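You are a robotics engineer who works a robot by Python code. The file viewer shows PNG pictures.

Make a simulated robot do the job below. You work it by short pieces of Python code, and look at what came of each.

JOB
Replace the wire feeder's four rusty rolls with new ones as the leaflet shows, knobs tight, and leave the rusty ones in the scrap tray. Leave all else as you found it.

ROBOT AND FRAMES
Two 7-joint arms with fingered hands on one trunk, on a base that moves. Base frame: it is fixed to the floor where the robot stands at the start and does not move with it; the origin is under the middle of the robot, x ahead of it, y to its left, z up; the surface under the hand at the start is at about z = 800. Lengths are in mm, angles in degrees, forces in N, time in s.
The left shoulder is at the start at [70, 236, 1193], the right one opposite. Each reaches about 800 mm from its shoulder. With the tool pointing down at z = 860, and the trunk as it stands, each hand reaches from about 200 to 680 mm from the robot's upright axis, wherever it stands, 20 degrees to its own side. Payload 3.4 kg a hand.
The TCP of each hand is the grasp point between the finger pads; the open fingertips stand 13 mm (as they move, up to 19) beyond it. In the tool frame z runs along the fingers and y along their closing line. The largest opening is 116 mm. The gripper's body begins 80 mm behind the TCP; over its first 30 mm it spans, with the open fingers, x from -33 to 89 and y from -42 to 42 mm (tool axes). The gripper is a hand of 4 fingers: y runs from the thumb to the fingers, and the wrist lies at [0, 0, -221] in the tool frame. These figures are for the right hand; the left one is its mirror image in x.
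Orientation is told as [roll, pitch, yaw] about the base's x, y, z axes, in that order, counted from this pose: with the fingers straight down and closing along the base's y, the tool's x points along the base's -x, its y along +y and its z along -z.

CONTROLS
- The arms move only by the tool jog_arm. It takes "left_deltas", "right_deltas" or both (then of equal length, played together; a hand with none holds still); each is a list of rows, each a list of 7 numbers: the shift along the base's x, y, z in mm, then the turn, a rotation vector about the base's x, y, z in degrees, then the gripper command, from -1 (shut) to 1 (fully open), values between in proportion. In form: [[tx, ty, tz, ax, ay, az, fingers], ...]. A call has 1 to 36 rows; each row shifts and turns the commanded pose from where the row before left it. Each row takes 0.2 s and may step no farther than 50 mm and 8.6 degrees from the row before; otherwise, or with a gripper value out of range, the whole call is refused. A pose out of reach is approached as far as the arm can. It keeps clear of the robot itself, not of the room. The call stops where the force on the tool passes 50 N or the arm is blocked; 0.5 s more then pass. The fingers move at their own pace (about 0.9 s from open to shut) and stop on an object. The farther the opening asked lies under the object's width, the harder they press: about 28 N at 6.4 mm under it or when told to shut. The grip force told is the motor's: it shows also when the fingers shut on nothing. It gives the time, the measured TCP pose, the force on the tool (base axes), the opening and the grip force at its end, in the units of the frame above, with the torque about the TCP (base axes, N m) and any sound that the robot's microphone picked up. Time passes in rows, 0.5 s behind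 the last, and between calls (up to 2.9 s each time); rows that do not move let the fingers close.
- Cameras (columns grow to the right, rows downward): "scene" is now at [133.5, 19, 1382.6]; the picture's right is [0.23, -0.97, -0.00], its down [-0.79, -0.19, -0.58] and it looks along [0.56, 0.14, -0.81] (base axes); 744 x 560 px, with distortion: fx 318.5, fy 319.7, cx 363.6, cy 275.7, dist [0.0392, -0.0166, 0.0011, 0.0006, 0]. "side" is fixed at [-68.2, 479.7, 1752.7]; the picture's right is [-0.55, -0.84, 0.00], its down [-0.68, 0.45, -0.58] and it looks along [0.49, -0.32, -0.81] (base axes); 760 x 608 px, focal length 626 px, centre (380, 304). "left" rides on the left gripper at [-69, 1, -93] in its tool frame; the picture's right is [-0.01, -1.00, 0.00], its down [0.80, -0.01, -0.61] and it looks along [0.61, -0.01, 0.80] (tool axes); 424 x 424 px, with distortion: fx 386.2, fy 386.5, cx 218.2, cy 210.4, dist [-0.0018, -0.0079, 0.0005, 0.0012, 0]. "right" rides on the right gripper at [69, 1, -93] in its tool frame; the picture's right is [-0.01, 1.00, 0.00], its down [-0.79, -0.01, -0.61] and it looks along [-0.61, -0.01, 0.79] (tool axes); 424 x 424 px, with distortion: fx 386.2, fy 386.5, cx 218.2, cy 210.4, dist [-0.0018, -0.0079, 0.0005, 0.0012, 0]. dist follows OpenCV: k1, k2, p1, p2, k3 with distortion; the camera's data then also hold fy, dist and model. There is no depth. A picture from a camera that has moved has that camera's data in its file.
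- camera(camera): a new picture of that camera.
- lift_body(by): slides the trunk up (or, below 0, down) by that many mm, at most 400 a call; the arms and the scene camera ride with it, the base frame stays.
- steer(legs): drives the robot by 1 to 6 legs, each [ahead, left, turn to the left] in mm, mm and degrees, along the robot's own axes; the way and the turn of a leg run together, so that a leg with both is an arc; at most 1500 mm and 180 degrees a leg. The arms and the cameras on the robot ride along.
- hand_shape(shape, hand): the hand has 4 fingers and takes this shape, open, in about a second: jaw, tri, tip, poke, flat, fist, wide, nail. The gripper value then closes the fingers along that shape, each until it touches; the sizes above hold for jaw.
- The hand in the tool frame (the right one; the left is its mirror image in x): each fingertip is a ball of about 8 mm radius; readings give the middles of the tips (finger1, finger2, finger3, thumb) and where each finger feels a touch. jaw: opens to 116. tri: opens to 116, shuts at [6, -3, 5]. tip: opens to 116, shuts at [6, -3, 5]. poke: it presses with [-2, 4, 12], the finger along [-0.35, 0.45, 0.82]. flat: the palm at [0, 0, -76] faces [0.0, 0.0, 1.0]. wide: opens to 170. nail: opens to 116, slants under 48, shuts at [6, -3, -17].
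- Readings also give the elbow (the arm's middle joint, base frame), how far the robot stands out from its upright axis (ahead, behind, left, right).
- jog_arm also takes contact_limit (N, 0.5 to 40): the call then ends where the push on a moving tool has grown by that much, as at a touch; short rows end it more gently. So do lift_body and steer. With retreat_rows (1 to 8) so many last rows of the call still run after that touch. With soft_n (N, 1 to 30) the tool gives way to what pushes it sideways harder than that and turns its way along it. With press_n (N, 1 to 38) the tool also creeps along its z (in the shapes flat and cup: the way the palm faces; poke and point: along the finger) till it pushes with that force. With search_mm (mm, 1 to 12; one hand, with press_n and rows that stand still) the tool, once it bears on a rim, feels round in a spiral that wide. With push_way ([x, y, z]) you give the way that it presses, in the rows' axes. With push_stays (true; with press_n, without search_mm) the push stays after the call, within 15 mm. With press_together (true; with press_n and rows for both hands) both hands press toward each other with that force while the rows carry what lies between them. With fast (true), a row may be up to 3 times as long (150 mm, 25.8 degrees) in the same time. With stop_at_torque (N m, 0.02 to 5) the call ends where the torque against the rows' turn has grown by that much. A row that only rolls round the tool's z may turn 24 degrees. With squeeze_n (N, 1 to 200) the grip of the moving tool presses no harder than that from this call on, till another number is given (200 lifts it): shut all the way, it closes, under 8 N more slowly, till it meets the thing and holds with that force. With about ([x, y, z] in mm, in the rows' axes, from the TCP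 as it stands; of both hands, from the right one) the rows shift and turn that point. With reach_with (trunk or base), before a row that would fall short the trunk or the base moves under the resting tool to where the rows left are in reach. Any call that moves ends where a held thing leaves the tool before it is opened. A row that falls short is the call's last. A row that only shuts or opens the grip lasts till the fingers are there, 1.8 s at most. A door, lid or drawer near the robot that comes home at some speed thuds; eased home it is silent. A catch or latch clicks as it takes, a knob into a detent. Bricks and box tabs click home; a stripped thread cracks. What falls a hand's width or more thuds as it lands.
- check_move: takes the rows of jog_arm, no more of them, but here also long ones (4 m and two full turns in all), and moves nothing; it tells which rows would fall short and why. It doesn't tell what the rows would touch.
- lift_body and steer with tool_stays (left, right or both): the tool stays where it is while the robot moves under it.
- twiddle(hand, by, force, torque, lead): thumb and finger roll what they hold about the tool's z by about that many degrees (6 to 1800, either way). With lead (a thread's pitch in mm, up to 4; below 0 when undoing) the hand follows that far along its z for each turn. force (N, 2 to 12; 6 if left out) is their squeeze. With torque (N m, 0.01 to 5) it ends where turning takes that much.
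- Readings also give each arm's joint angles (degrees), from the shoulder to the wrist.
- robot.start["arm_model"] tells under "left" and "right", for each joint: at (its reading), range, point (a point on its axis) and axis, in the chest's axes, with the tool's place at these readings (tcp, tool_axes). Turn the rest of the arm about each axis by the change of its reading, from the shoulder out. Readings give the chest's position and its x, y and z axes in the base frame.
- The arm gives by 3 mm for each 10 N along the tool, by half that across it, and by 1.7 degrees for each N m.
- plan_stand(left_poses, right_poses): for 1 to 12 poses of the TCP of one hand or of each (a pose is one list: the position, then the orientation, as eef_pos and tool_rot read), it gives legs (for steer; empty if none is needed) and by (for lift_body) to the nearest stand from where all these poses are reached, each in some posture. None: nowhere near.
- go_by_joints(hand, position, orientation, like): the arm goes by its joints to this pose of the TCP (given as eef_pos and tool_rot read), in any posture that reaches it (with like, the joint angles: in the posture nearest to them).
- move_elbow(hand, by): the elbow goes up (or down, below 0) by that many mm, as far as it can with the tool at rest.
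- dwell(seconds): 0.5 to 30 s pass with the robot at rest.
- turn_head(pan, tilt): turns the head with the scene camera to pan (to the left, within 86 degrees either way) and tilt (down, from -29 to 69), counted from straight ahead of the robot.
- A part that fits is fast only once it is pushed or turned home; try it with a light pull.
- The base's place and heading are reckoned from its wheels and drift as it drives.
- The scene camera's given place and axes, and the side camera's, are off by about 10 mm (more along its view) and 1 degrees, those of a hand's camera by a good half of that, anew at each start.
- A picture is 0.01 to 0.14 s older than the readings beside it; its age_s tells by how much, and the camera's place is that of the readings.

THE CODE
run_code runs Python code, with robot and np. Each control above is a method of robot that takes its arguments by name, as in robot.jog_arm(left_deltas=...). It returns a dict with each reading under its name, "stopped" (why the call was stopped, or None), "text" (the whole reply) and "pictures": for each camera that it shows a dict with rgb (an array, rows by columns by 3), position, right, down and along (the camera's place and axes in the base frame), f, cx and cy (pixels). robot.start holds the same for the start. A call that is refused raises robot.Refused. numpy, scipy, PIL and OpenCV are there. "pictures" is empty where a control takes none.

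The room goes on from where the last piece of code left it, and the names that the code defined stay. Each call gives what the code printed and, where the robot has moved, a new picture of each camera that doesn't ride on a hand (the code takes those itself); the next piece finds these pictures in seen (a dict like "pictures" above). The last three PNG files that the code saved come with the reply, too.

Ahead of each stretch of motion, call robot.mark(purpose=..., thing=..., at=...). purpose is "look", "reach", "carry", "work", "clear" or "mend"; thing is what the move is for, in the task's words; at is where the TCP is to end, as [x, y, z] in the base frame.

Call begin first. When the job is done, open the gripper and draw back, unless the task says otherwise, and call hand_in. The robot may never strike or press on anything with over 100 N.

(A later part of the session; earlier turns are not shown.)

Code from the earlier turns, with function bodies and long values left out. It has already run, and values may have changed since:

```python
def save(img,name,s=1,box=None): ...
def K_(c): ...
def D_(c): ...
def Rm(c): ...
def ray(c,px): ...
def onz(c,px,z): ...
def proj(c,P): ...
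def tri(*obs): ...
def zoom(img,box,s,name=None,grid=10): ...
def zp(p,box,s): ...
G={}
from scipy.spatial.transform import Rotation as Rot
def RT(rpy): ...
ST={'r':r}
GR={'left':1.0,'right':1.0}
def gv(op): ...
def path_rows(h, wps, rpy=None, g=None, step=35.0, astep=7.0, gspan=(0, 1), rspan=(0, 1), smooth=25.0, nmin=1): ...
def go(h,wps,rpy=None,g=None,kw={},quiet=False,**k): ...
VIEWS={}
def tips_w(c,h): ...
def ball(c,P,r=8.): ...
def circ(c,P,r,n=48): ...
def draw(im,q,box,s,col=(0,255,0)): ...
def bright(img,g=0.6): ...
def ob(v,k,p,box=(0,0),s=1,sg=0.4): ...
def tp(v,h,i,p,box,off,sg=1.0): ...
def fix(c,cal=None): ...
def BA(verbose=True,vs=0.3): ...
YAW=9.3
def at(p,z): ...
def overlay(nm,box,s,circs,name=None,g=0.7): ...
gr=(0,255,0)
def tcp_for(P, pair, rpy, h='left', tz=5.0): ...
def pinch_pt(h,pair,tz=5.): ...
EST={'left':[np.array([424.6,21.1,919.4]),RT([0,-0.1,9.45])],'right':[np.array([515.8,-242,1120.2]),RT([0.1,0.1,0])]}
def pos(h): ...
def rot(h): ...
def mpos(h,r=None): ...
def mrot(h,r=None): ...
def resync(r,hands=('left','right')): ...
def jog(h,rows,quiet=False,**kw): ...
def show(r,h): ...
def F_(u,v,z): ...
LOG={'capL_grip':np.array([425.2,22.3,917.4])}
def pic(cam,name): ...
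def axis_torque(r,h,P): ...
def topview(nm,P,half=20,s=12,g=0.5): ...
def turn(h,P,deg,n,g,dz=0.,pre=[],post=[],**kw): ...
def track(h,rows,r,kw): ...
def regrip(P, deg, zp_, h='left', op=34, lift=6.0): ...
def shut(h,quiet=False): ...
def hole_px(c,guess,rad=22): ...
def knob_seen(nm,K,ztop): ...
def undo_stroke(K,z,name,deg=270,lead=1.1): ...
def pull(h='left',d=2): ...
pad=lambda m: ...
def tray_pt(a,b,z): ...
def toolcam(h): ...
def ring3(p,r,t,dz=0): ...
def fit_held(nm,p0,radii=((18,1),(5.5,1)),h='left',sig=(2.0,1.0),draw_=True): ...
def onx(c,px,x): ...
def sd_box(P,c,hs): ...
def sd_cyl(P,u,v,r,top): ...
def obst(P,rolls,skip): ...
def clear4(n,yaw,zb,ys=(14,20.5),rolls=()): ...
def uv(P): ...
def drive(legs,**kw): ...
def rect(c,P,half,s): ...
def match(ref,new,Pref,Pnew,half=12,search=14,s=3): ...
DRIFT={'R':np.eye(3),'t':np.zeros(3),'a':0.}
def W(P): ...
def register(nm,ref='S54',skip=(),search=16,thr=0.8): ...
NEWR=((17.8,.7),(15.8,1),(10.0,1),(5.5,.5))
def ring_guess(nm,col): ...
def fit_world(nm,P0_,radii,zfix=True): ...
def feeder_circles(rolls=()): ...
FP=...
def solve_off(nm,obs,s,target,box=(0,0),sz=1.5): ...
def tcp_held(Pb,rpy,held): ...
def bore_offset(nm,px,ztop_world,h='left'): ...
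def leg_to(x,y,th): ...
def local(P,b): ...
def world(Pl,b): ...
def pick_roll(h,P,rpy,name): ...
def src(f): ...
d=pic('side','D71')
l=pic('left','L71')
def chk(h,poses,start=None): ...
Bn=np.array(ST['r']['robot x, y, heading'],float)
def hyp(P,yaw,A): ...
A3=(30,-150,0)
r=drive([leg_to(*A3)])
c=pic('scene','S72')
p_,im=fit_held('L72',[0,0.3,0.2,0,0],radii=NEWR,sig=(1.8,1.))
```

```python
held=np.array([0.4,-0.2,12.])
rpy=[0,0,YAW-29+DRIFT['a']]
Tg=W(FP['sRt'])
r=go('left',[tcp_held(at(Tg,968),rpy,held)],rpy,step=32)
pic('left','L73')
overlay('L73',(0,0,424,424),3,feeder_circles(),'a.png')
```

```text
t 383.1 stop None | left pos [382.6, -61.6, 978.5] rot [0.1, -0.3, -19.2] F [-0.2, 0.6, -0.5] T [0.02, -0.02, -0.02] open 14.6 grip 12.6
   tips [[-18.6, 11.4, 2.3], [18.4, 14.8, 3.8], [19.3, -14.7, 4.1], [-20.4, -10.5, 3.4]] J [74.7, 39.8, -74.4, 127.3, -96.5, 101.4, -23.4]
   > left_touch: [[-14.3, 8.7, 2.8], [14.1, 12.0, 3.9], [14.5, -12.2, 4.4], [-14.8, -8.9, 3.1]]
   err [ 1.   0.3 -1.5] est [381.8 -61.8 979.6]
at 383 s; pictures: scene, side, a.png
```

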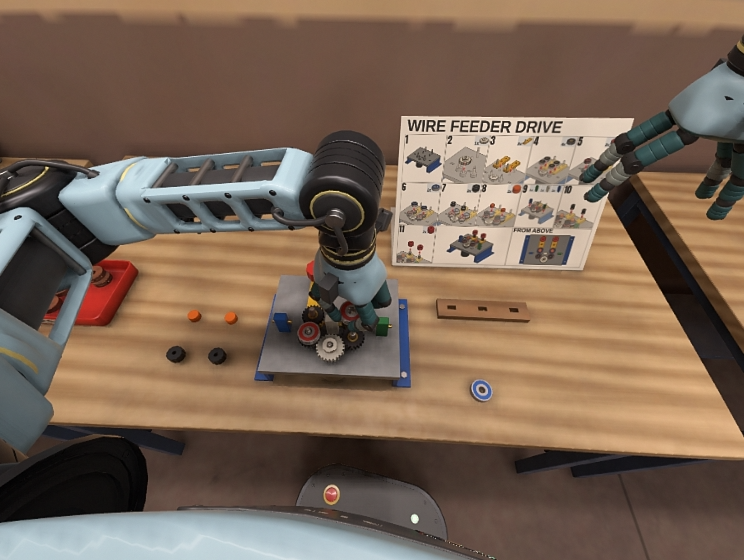

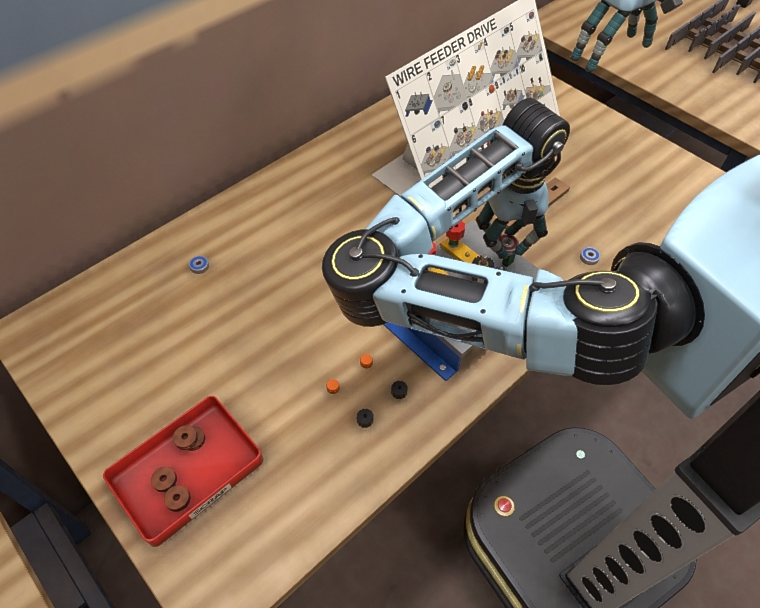

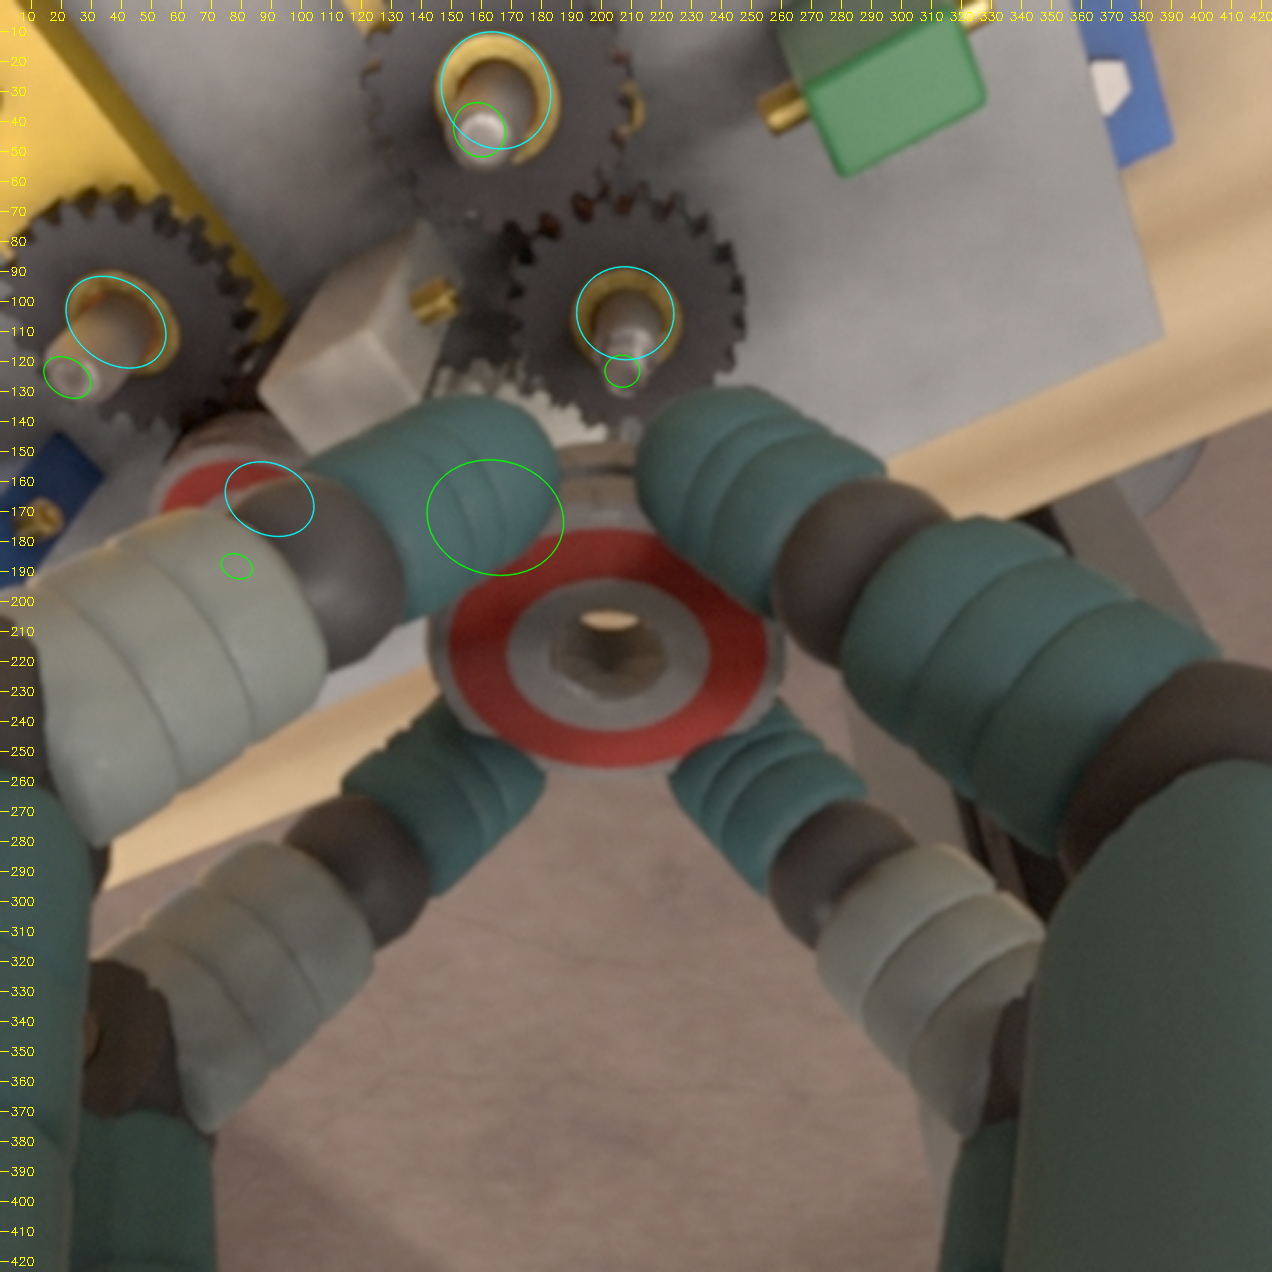

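```python
Tg=solve_off('L73',{'pRt':(483,134),'pRh':(497,97),'sRt':(624,376),'sRh':(627,319),'pLt':(73,381),'pLh':(121,324),'green':(895,95)},3,FP['sRt'])
r=go('left',[tcp_held(at(Tg,925),rpy,held)],rpy,step=16)
pic('left','L74')
overlay('L74',(0,0,424,424),3,feeder_circles(),'a.png')
p_,im=fit_held('L74',[0,0.3,0.2,0,0],radii=NEWR,sig=(1.8,1.));print(p_)
```

```text
fit [-0.86, -0.1, -0.29, -0.03, -0.0, -0.11] {'pRt': [0.1, 0.4], 'pRh': [0.8, -0.1], 'sRt': [0.2, -0.3], 'sRh': [0.1, -0.3], 'pLt': [-0.4, -0.2], 'pLh': [-0.3, 0.6], 'green': [-0.5, -0.1]}
target [380.3 -62.  913.2] shift [-0.8 -0.1 -0.3]
t 384.3 stop None | left pos [381.4, -60.1, 935.8] rot [0.2, 0.0, -19.2] F [0.2, 0.0, -0.4] T [0.0, 0.0, 0.02] open 14.6 grip 12.5
   tips [[-18.6, 11.4, 2.3], [18.4, 14.8, 3.8], [19.3, -14.7, 4.1], [-20.4, -10.5, 3.4]] J [70.5, 40.9, -78.8, 127.0, -103.1, 97.4, -24.7]
   > left_touch: [[-13.4, 9.1, 3.1], [14.3, 12.0, 3.6], [14.7, -12.1, 3.2], [-15.2, -9.3, 2.4]]
   err [ 0.6  1.9 -1.2] est [380.9 -61.5 936.7]
[-0.  -0.6  0.2 -1.2 -1.9]
at 384 s; pictures: scene, side, a.png
```

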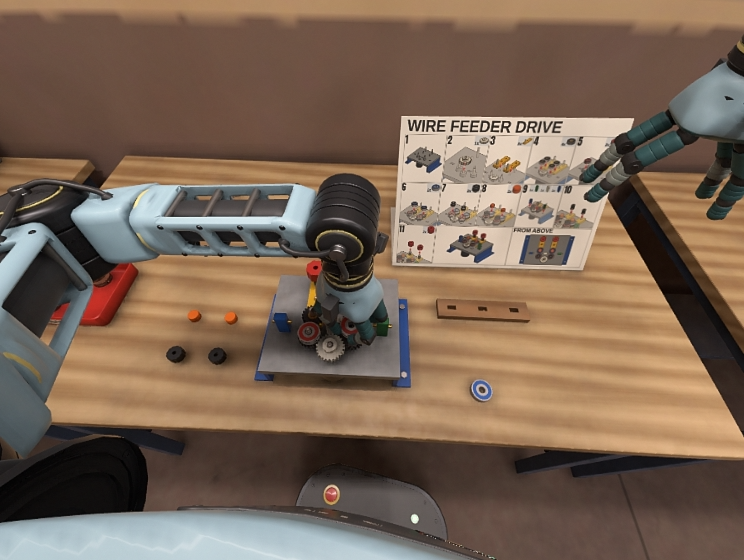

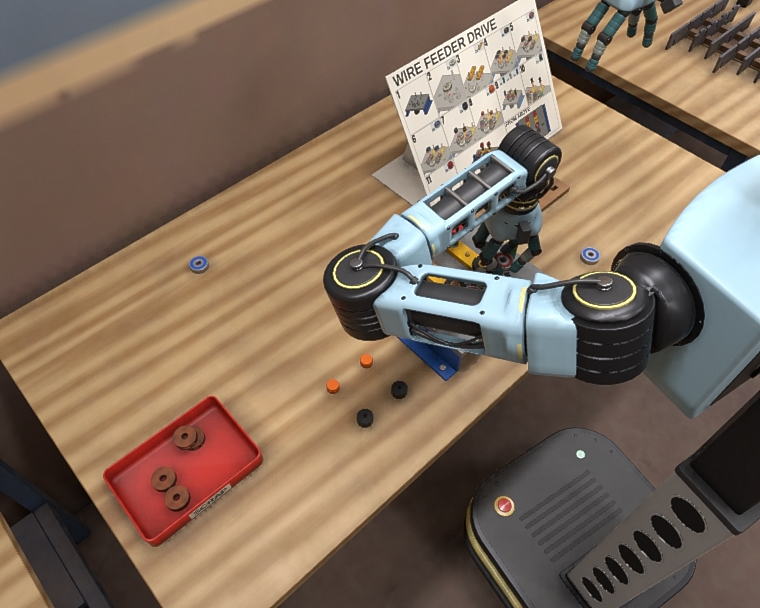

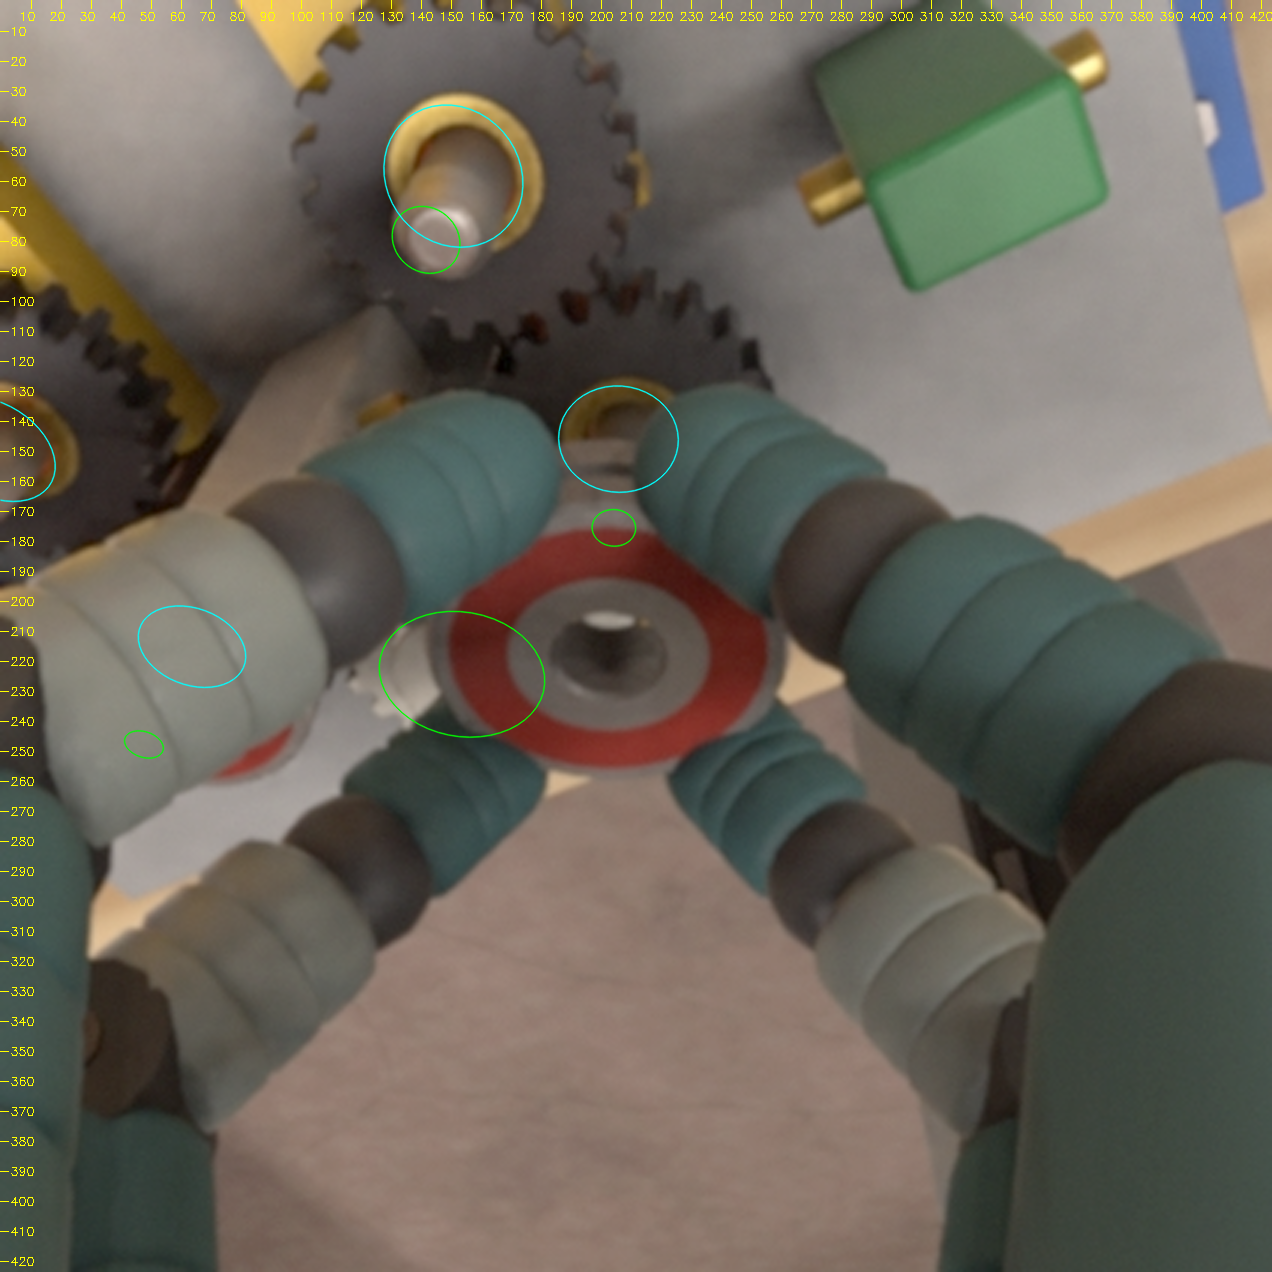

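```python
Tg=solve_off('L74',{'pRt':(441,236),'pRh':(466,171),'green':(990,180),'sRh':(630,431)},3,FP['sRt'])
held=np.array([0.1,-0.5,12.])
P=tcp_held(at(Tg,915),rpy,held);d=P-pos('left');print(d)
rows=[[d[0]*.6,d[1]*.6,d[2]*.4,0,0,0,-1],[d[0]*.4,d[1]*.4,d[2]*.35,0,0,0,-1],[0,0,d[2]*.25,0,0,0,-1]]+[[0,0,-3,0,0,0,-1]]*2+[[0,0,-1.45,0,0,0,-1]]*6
r=jog('left',rows,contact_limit=4)
pic('left','L75')
overlay('L75',(0,0,424,424),3,feeder_circles(),'a.png')
```

```text
fit [0.38, -1.65, 0.26, 0.02, -0.07, 0.3] {'pRt': [-0.1, -1.3], 'pRh': [0.2, -0.0], 'green': [-0.5, 0.3], 'sRh': [0.6, 1.2]}
target [381.5 -63.9 913.7] shift [ 0.4 -2.   0.2]
[ 0.8 -2.  -9.7]
t 386.8 stop None | left pos [381.9, -61.6, 912.6] rot [0.1, 0.0, -19.3] F [-0.6, 2.6, -0.3] T [0.01, 0.05, 0.0] open 14.6 grip 11.3
   tips [[-18.6, 11.4, 2.3], [18.4, 14.8, 3.8], [19.5, -13.6, 4.2], [-20.4, -10.5, 3.4]] J [68.3, 40.4, -81.2, 125.8, -106.8, 95.1, -25.3]
   > left_touch: [[-14.9, 9.1, 3.2], [13.7, 13.0, 4.2], [13.8, -12.6, 3.8], [-14.2, -8.1, 3.4]]
   err [0.1 1.9 0.3] est [381.8 -63.5 912.3]
at 387 s; pictures: scene, side, a.png
```

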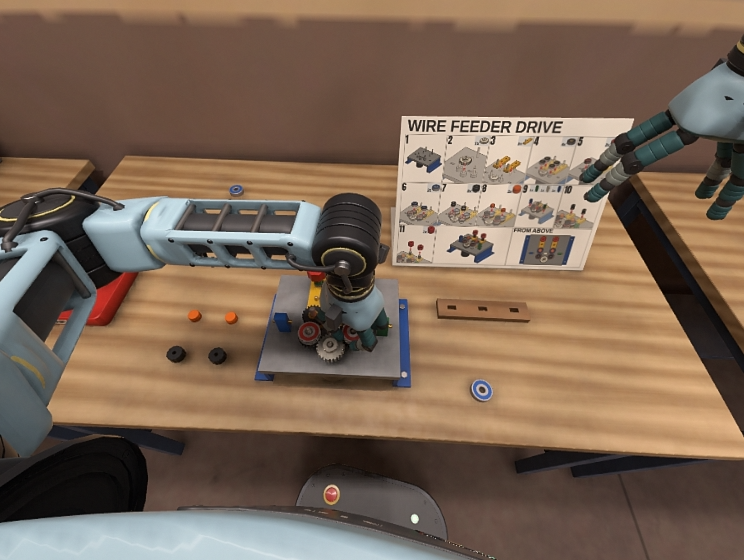

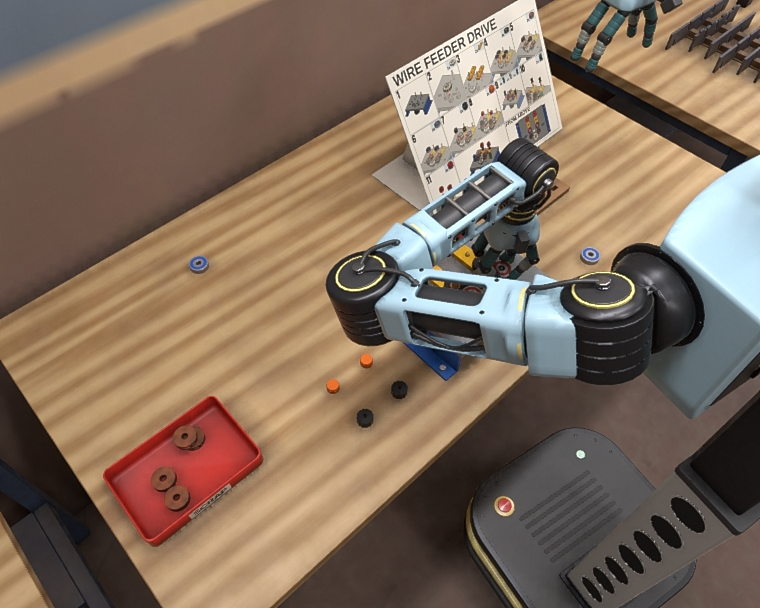

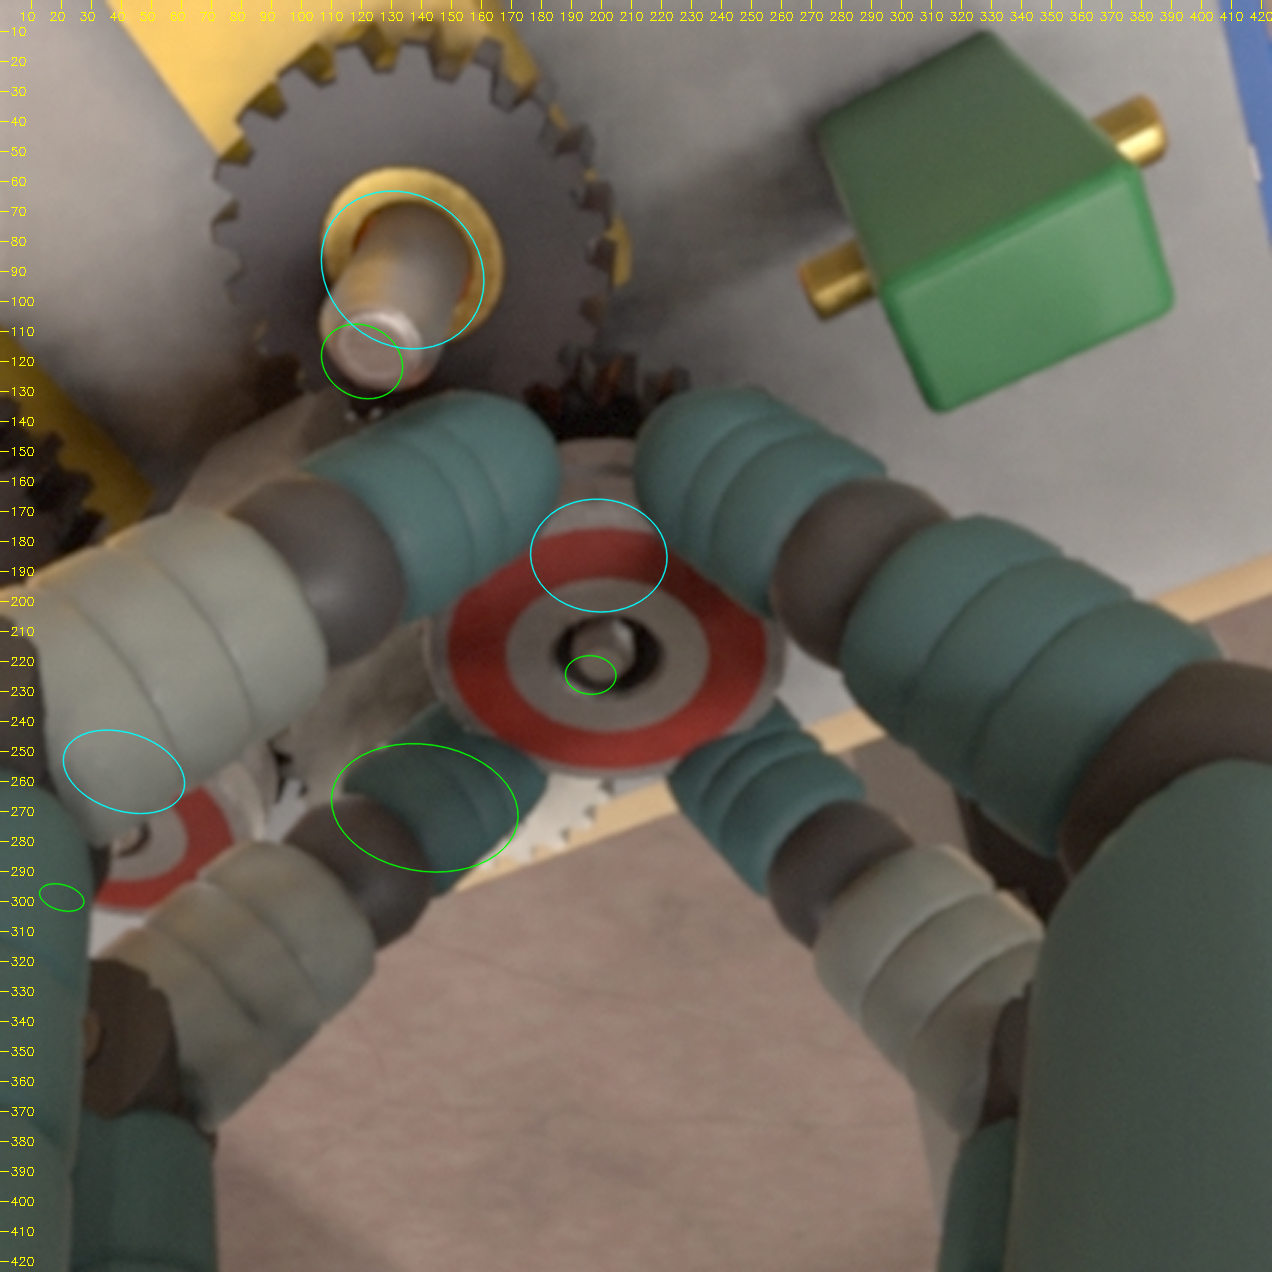

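```python
LOG['dR_ins']=pos('left')
robot.mark(purpose='clear',thing='second new red roll',at=[382,-63,960])
r=jog('left',[[0,0.3,0,0,0,0,gv(25)],[0,0,0,0,0,0,gv(25)]])
pic('left','L76')
p_,im=fit_held('L76',[0,0.3,8,0,0],radii=NEWR,sig=(1.8,1.));print(p_, 'top z',pos('left')[2]-p_[2])
save(VIEWS['L76']['rgb'],'a.png',2);save(im,'b.png')
```

```text
t 388.0 stop None | left pos [382.2, -61.7, 912.3] rot [0.1, 0.0, -19.3] F [-0.3, 0.7, -0.8] T [0.01, 0.03, -0.03] open 25.9 grip 0.0
   tips [[-18.7, 20.9, 4.5], [19.8, 20.7, 4.8], [19.4, -20.9, 5.3], [-18.5, -21.9, 4.8]] J [68.3, 40.5, -81.2, 125.7, -106.7, 95.1, -25.4]
   err [0.4 1.5 0. ] est [381.9 -62.8 912.3]
[-0.5 -0.1  7.6  0.9 -0.2] top z 904.682579055789
at 388 s; pictures: scene, side, a.png, b.png
```

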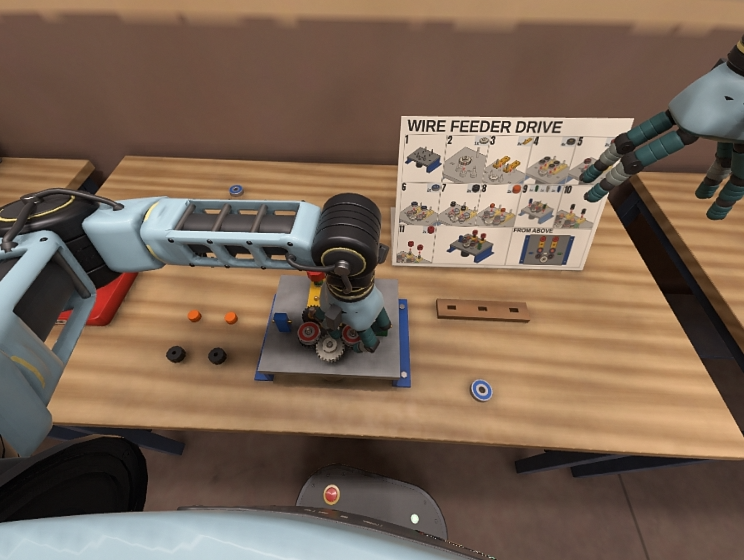

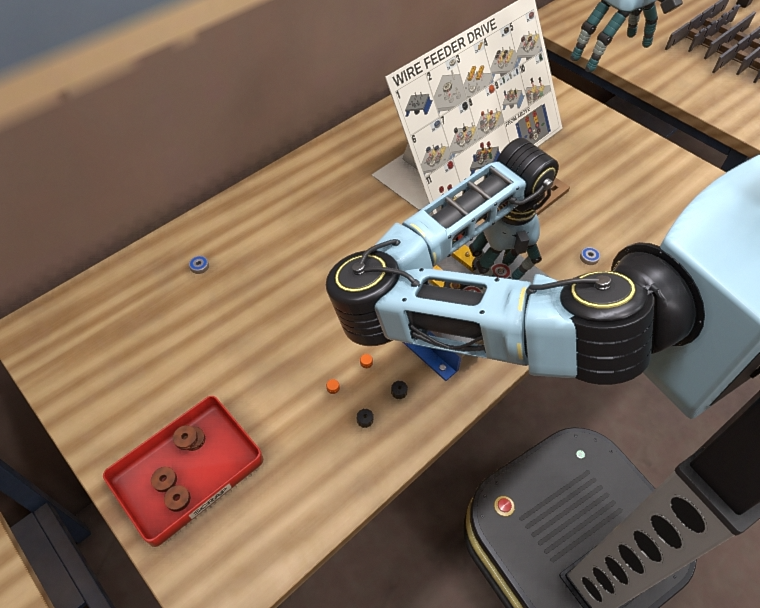

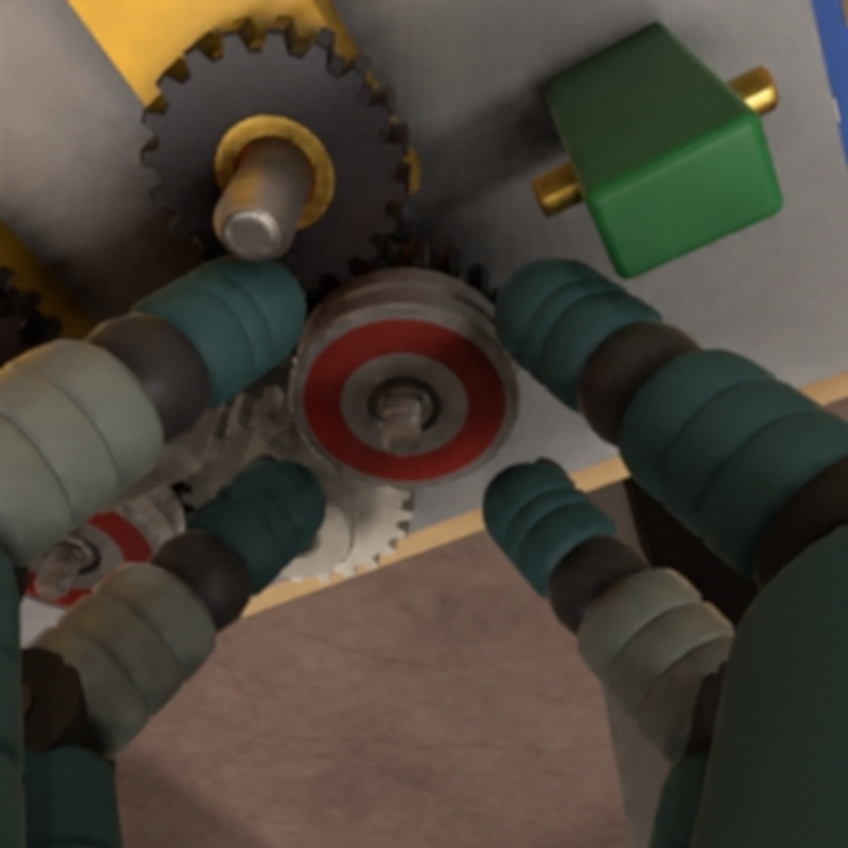

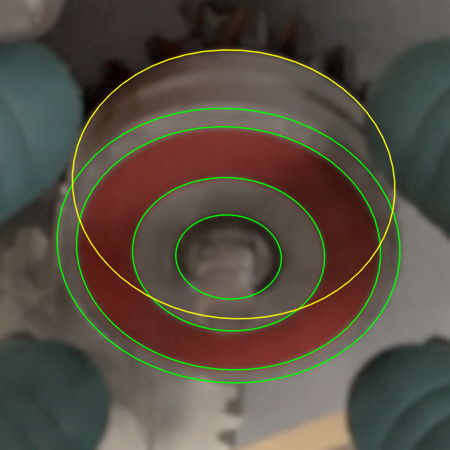

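```python
for n,rl in (('pR',('dL','dR')),('pL',('dL','dR','pR'))):
    for zb in (914,915.5): print(n,zb,[(y,float(clear4(n,y,zb,rolls=rl)[0]),clear4(n,y,zb,rolls=rl)[1]) for y in range(-50,51,10)])
P=W(G['nB2']);rpy=[0,0,0]
robot.mark(purpose='reach',thing='new blue roll (near one)',at=at(P,813).tolist())
p=pos('left')
chk('left',[(at(p,960),[0,0,-19]),((372,-240,950),[0,0,-10]),(at(P,860),rpy),(at(P,812),rpy)])
```

```text
pR 914 [(-50, -2.1, 'dRpin'), (-40, -0.8, 'dRpin'), (-30, -3.4, 'white'), (-20, -6.6, 'white'), (-10, -7.6, 'white'), (0, -5.2, 'white'), (10, -2.3, 'white'), (20, 1.0, 'dRroll'), (30, 1.0, 'dRroll'), (40, -0.8, 'dRpin'), (50, -2.1, 'dRpin')]
pR 915.5 [(-50, -1.4, 'dRpin'), (-40, -0.7, 'white'), (-30, -3.3, 'white'), (-20, -6.6, 'white'), (-10, -6.8, 'white'), (0, -4.6, 'white'), (10, -1.4, 'white'), (20, 1.9, 'green'), (30, 2.5, 'dRroll'), (40, -0.6, 'dRpin'), (50, -1.4, 'dRpin')]
pL 914 [(-50, -2.1, 'dLpin'), (-40, -0.8, 'dLpin'), (-30, 1.0, 'dLroll'), (-20, 1.0, 'dLroll'), (-10, -2.3, 'white'), (0, -5.2, 'white'), (10, -7.6, 'white'), (20, -6.6, 'white'), (30, -3.4, 'white'), (40, -0.8, 'dLpin'), (50, -2.1, 'dLpin')]
pL 915.5 [(-50, -1.4, 'dLpin'), (-40, -0.6, 'dLpin'), (-30, 2.5, 'dLroll'), (-20, 1.9, 'blue'), (-10, -1.4, 'white'), (0, -4.6, 'white'), (10, -6.8, 'white'), (20, -6.6, 'white'), (30, -3.3, 'white'), (40, -0.7, 'white'), (50, -1.4, 'dLpin')]
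every row is in reach
left fingertips at the last pose, as now bent (base frame): [[388.0, -272.0, 807.0], [350.0, -272.0, 807.0], [350.0, -314.0, 807.0], [388.0, -314.0, 807.0]]
at 388 s; pictures: scene, side
```

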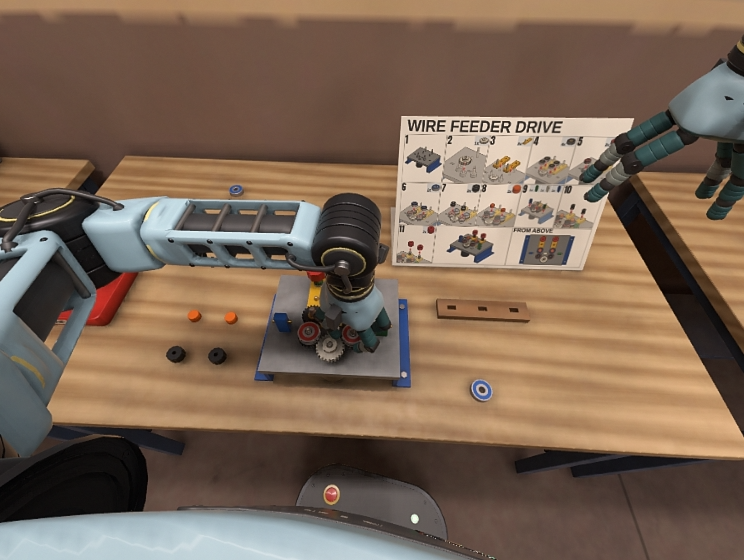

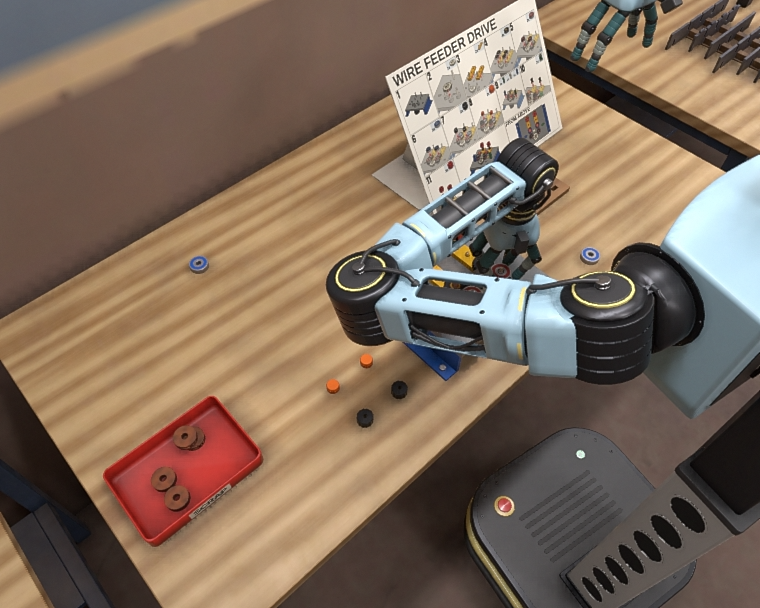

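```python
rows=[[0,0,6,0,0,0,gv(25)],[0,0,14,0,0,0,gv(25)]]
EST_b=[EST['left'][0].copy(),EST['left'][1].copy()]
EST['left'][0]=EST['left'][0]+[0,0,20]
rows+=path_rows('left',[at(p,968),(372,-250,955),at(P,900),at(P,856)],rpy,gv(34),step=30,smooth=30,rspan=(0.12,0.85),gspan=(0.15,0.6))
EST['left']=EST_b
r=jog('left',rows)
pic('left','L77');px,a=ring_guess('L77','blue')
Pb=fit_world('L77',onz(fix(VIEWS['L77']),px,812.5),NEWR);print(Pb,P)
overlay('L77',(0,0,424,424),2,[(Pb,r_,gr) for r_,w in NEWR],'a.png')
```

```text
t 391.4 stop None | left pos [367.8, -293.3, 856.3] rot [0.3, 0.1, 0.0] F [0.0, -0.4, -0.2] T [-0.01, 0.01, -0.01] open 33.2 grip 0.2
   tips [[-18.9, 25.0, 4.9], [18.5, 24.6, 5.4], [19.3, -24.9, 5.2], [-19.0, -24.4, 5.7]] J [68.6, -8.7, -92.9, 82.3, -111.1, 87.9, 2.5]
   err [-0.7  0.5  0.3] est [ 368.3 -293.7  856.1]
[ 369.6 -294.   812.5] [ 368.5 -293.8  812. ]
at 391 s; pictures: scene, side, a.png
```

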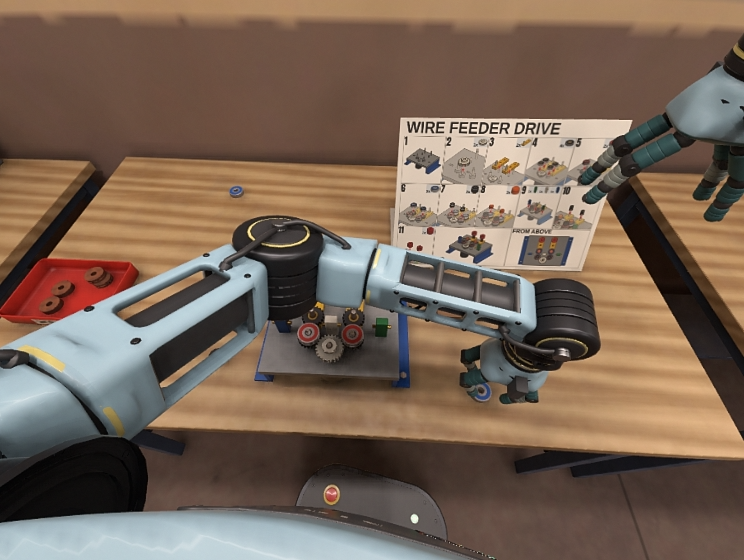

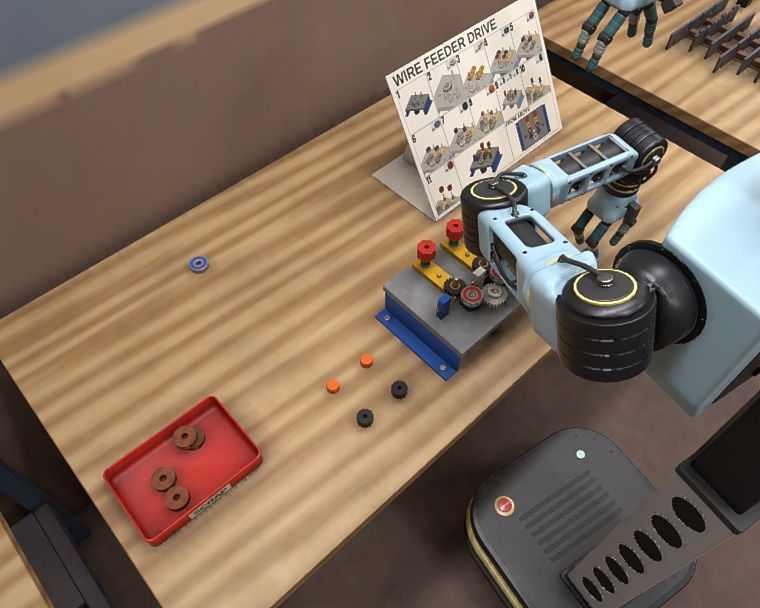

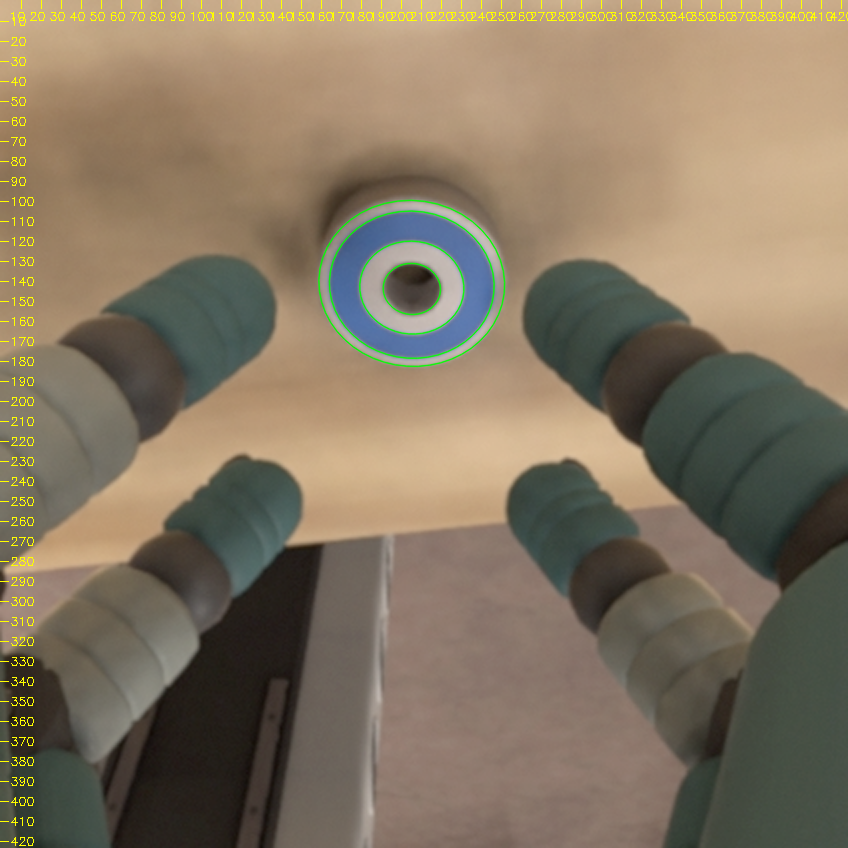

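```python
print(ST['r']['left_elbow'])
r=pick_roll('left',Pb,rpy,'nB2')
pic('left','L78');p_,im=fit_held('L78',[0,0.3,0.5,0,0],radii=NEWR,sig=(1.8,1.));print(p_)
save(im,'a.png')
```

```text
[352.2, 9.8, 1102.9]
t 394.9 stop stopped in row 8 (left hand): the force on the tool changed by as much as was asked; the commanded pose now lies on the row's line, as far along as the tool got | left pos [369.3, -294.2, 814.3] rot [0.0, 0.1, -0.1] F [0.5, -0.2, -0.2] T [0.0, -0.01, -0.03] open 33.3 grip 0.0
   tips [[-18.9, 25.0, 4.9], [18.5, 24.6, 5.4], [19.3, -24.9, 5.2], [-19.0, -24.4, 5.7]] J [65.7, -9.1, -96.0, 78.7, -113.4, 83.6, 0.9]
   > stopped in row 8 (left hand): the force on the tool changed by as much as was asked; the commanded pose now lies on the row's line, as far along as the tool got
   err [-0.4 -0.5  3.4] est [ 369.6 -293.8  814.3]
t 396.6 stop None | left pos [369.4, -294.2, 814.0] rot [0.0, 0.1, -0.1] F [0.2, -0.4, 0.3] T [0.02, 0.01, -0.01] open 14.9 grip 12.3
   tips [[-18.7, 14.2, 4.4], [18.8, 14.3, 4.3], [19.6, -14.0, 4.4], [-19.1, -13.5, 3.1]] J [65.7, -9.1, -96.0, 78.7, -113.4, 83.6, 0.9]
   > left_mean force: [0.01, 0.04, 0.19]
   > left_touch: [[-14.9, 9.9, 4.0], [15.0, 10.2, 4.8], [15.5, -9.0, 4.1], [-13.9, -8.9, 3.7]]
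   > right_mean force: [0.0, -0.05, -0.11]
   err [-0.2 -0.4 -0.3] est [ 369.6 -293.9  814.2]
[-0.8  0.3 -0.   0.2 -0.8]
at 397 s; pictures: scene, side, a.png
```

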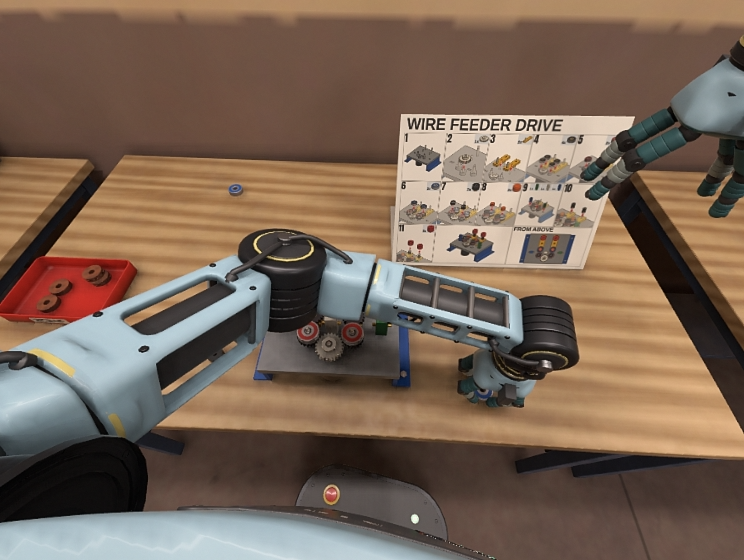

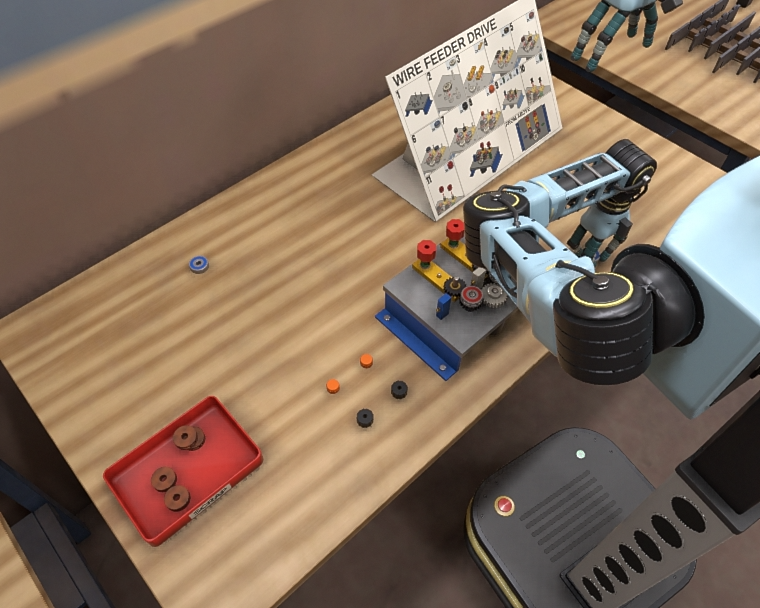

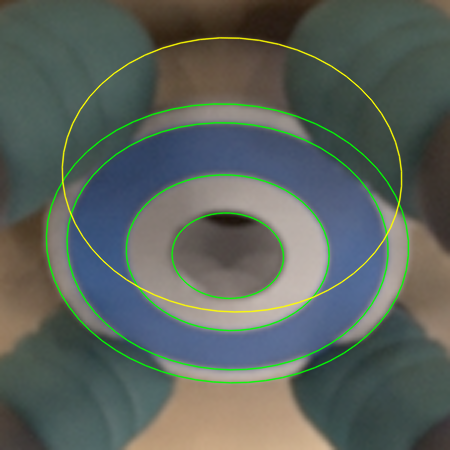

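```python
held=np.array([-0.5,0.2,11.7]);rpy=[0,0,YAW+26+DRIFT['a']]
Tg=W(FP['pRt'])
robot.mark(purpose='carry',thing='new blue roll to the right rear pin',at=at(Tg,918).tolist())
p=pos('left')
r=go('left',[at(p,900),(385,-215,980),tcp_held(at(Tg,968),rpy,held)],rpy,step=30,smooth=50,rspan=(0.1,0.95))
pic('left','L79')
overlay('L79',(0,0,424,424),3,feeder_circles(),'a.png')
p_,im=fit_held('L79',[0,0.3,0.2,0,0],radii=NEWR,sig=(1.8,1.));print(p_)
```

```text
t 400.0 stop None | left pos [418.8, -57.4, 980.4] rot [-0.2, -0.1, 35.5] F [0.3, 0.7, -0.8] T [-0.01, 0.0, 0.02] open 15.0 grip 11.8
   tips [[-18.7, 14.2, 4.4], [18.8, 14.3, 4.3], [19.6, -14.0, 4.4], [-19.1, -13.5, 3.1]] J [77.6, 39.7, -75.4, 120.1, -95.2, 100.2, 25.0]
   > left_touch: [[-15.2, 9.6, 3.8], [14.5, 9.9, 4.3], [14.7, -10.2, 3.4], [-15.7, -8.7, 3.9]]
   err [ 1.2 -1.3  0.7] est [417.9 -56.4 979.9]
[-0.7  0.4  0.2  0.7 -0.4]
at 400 s; pictures: scene, side, a.png
```

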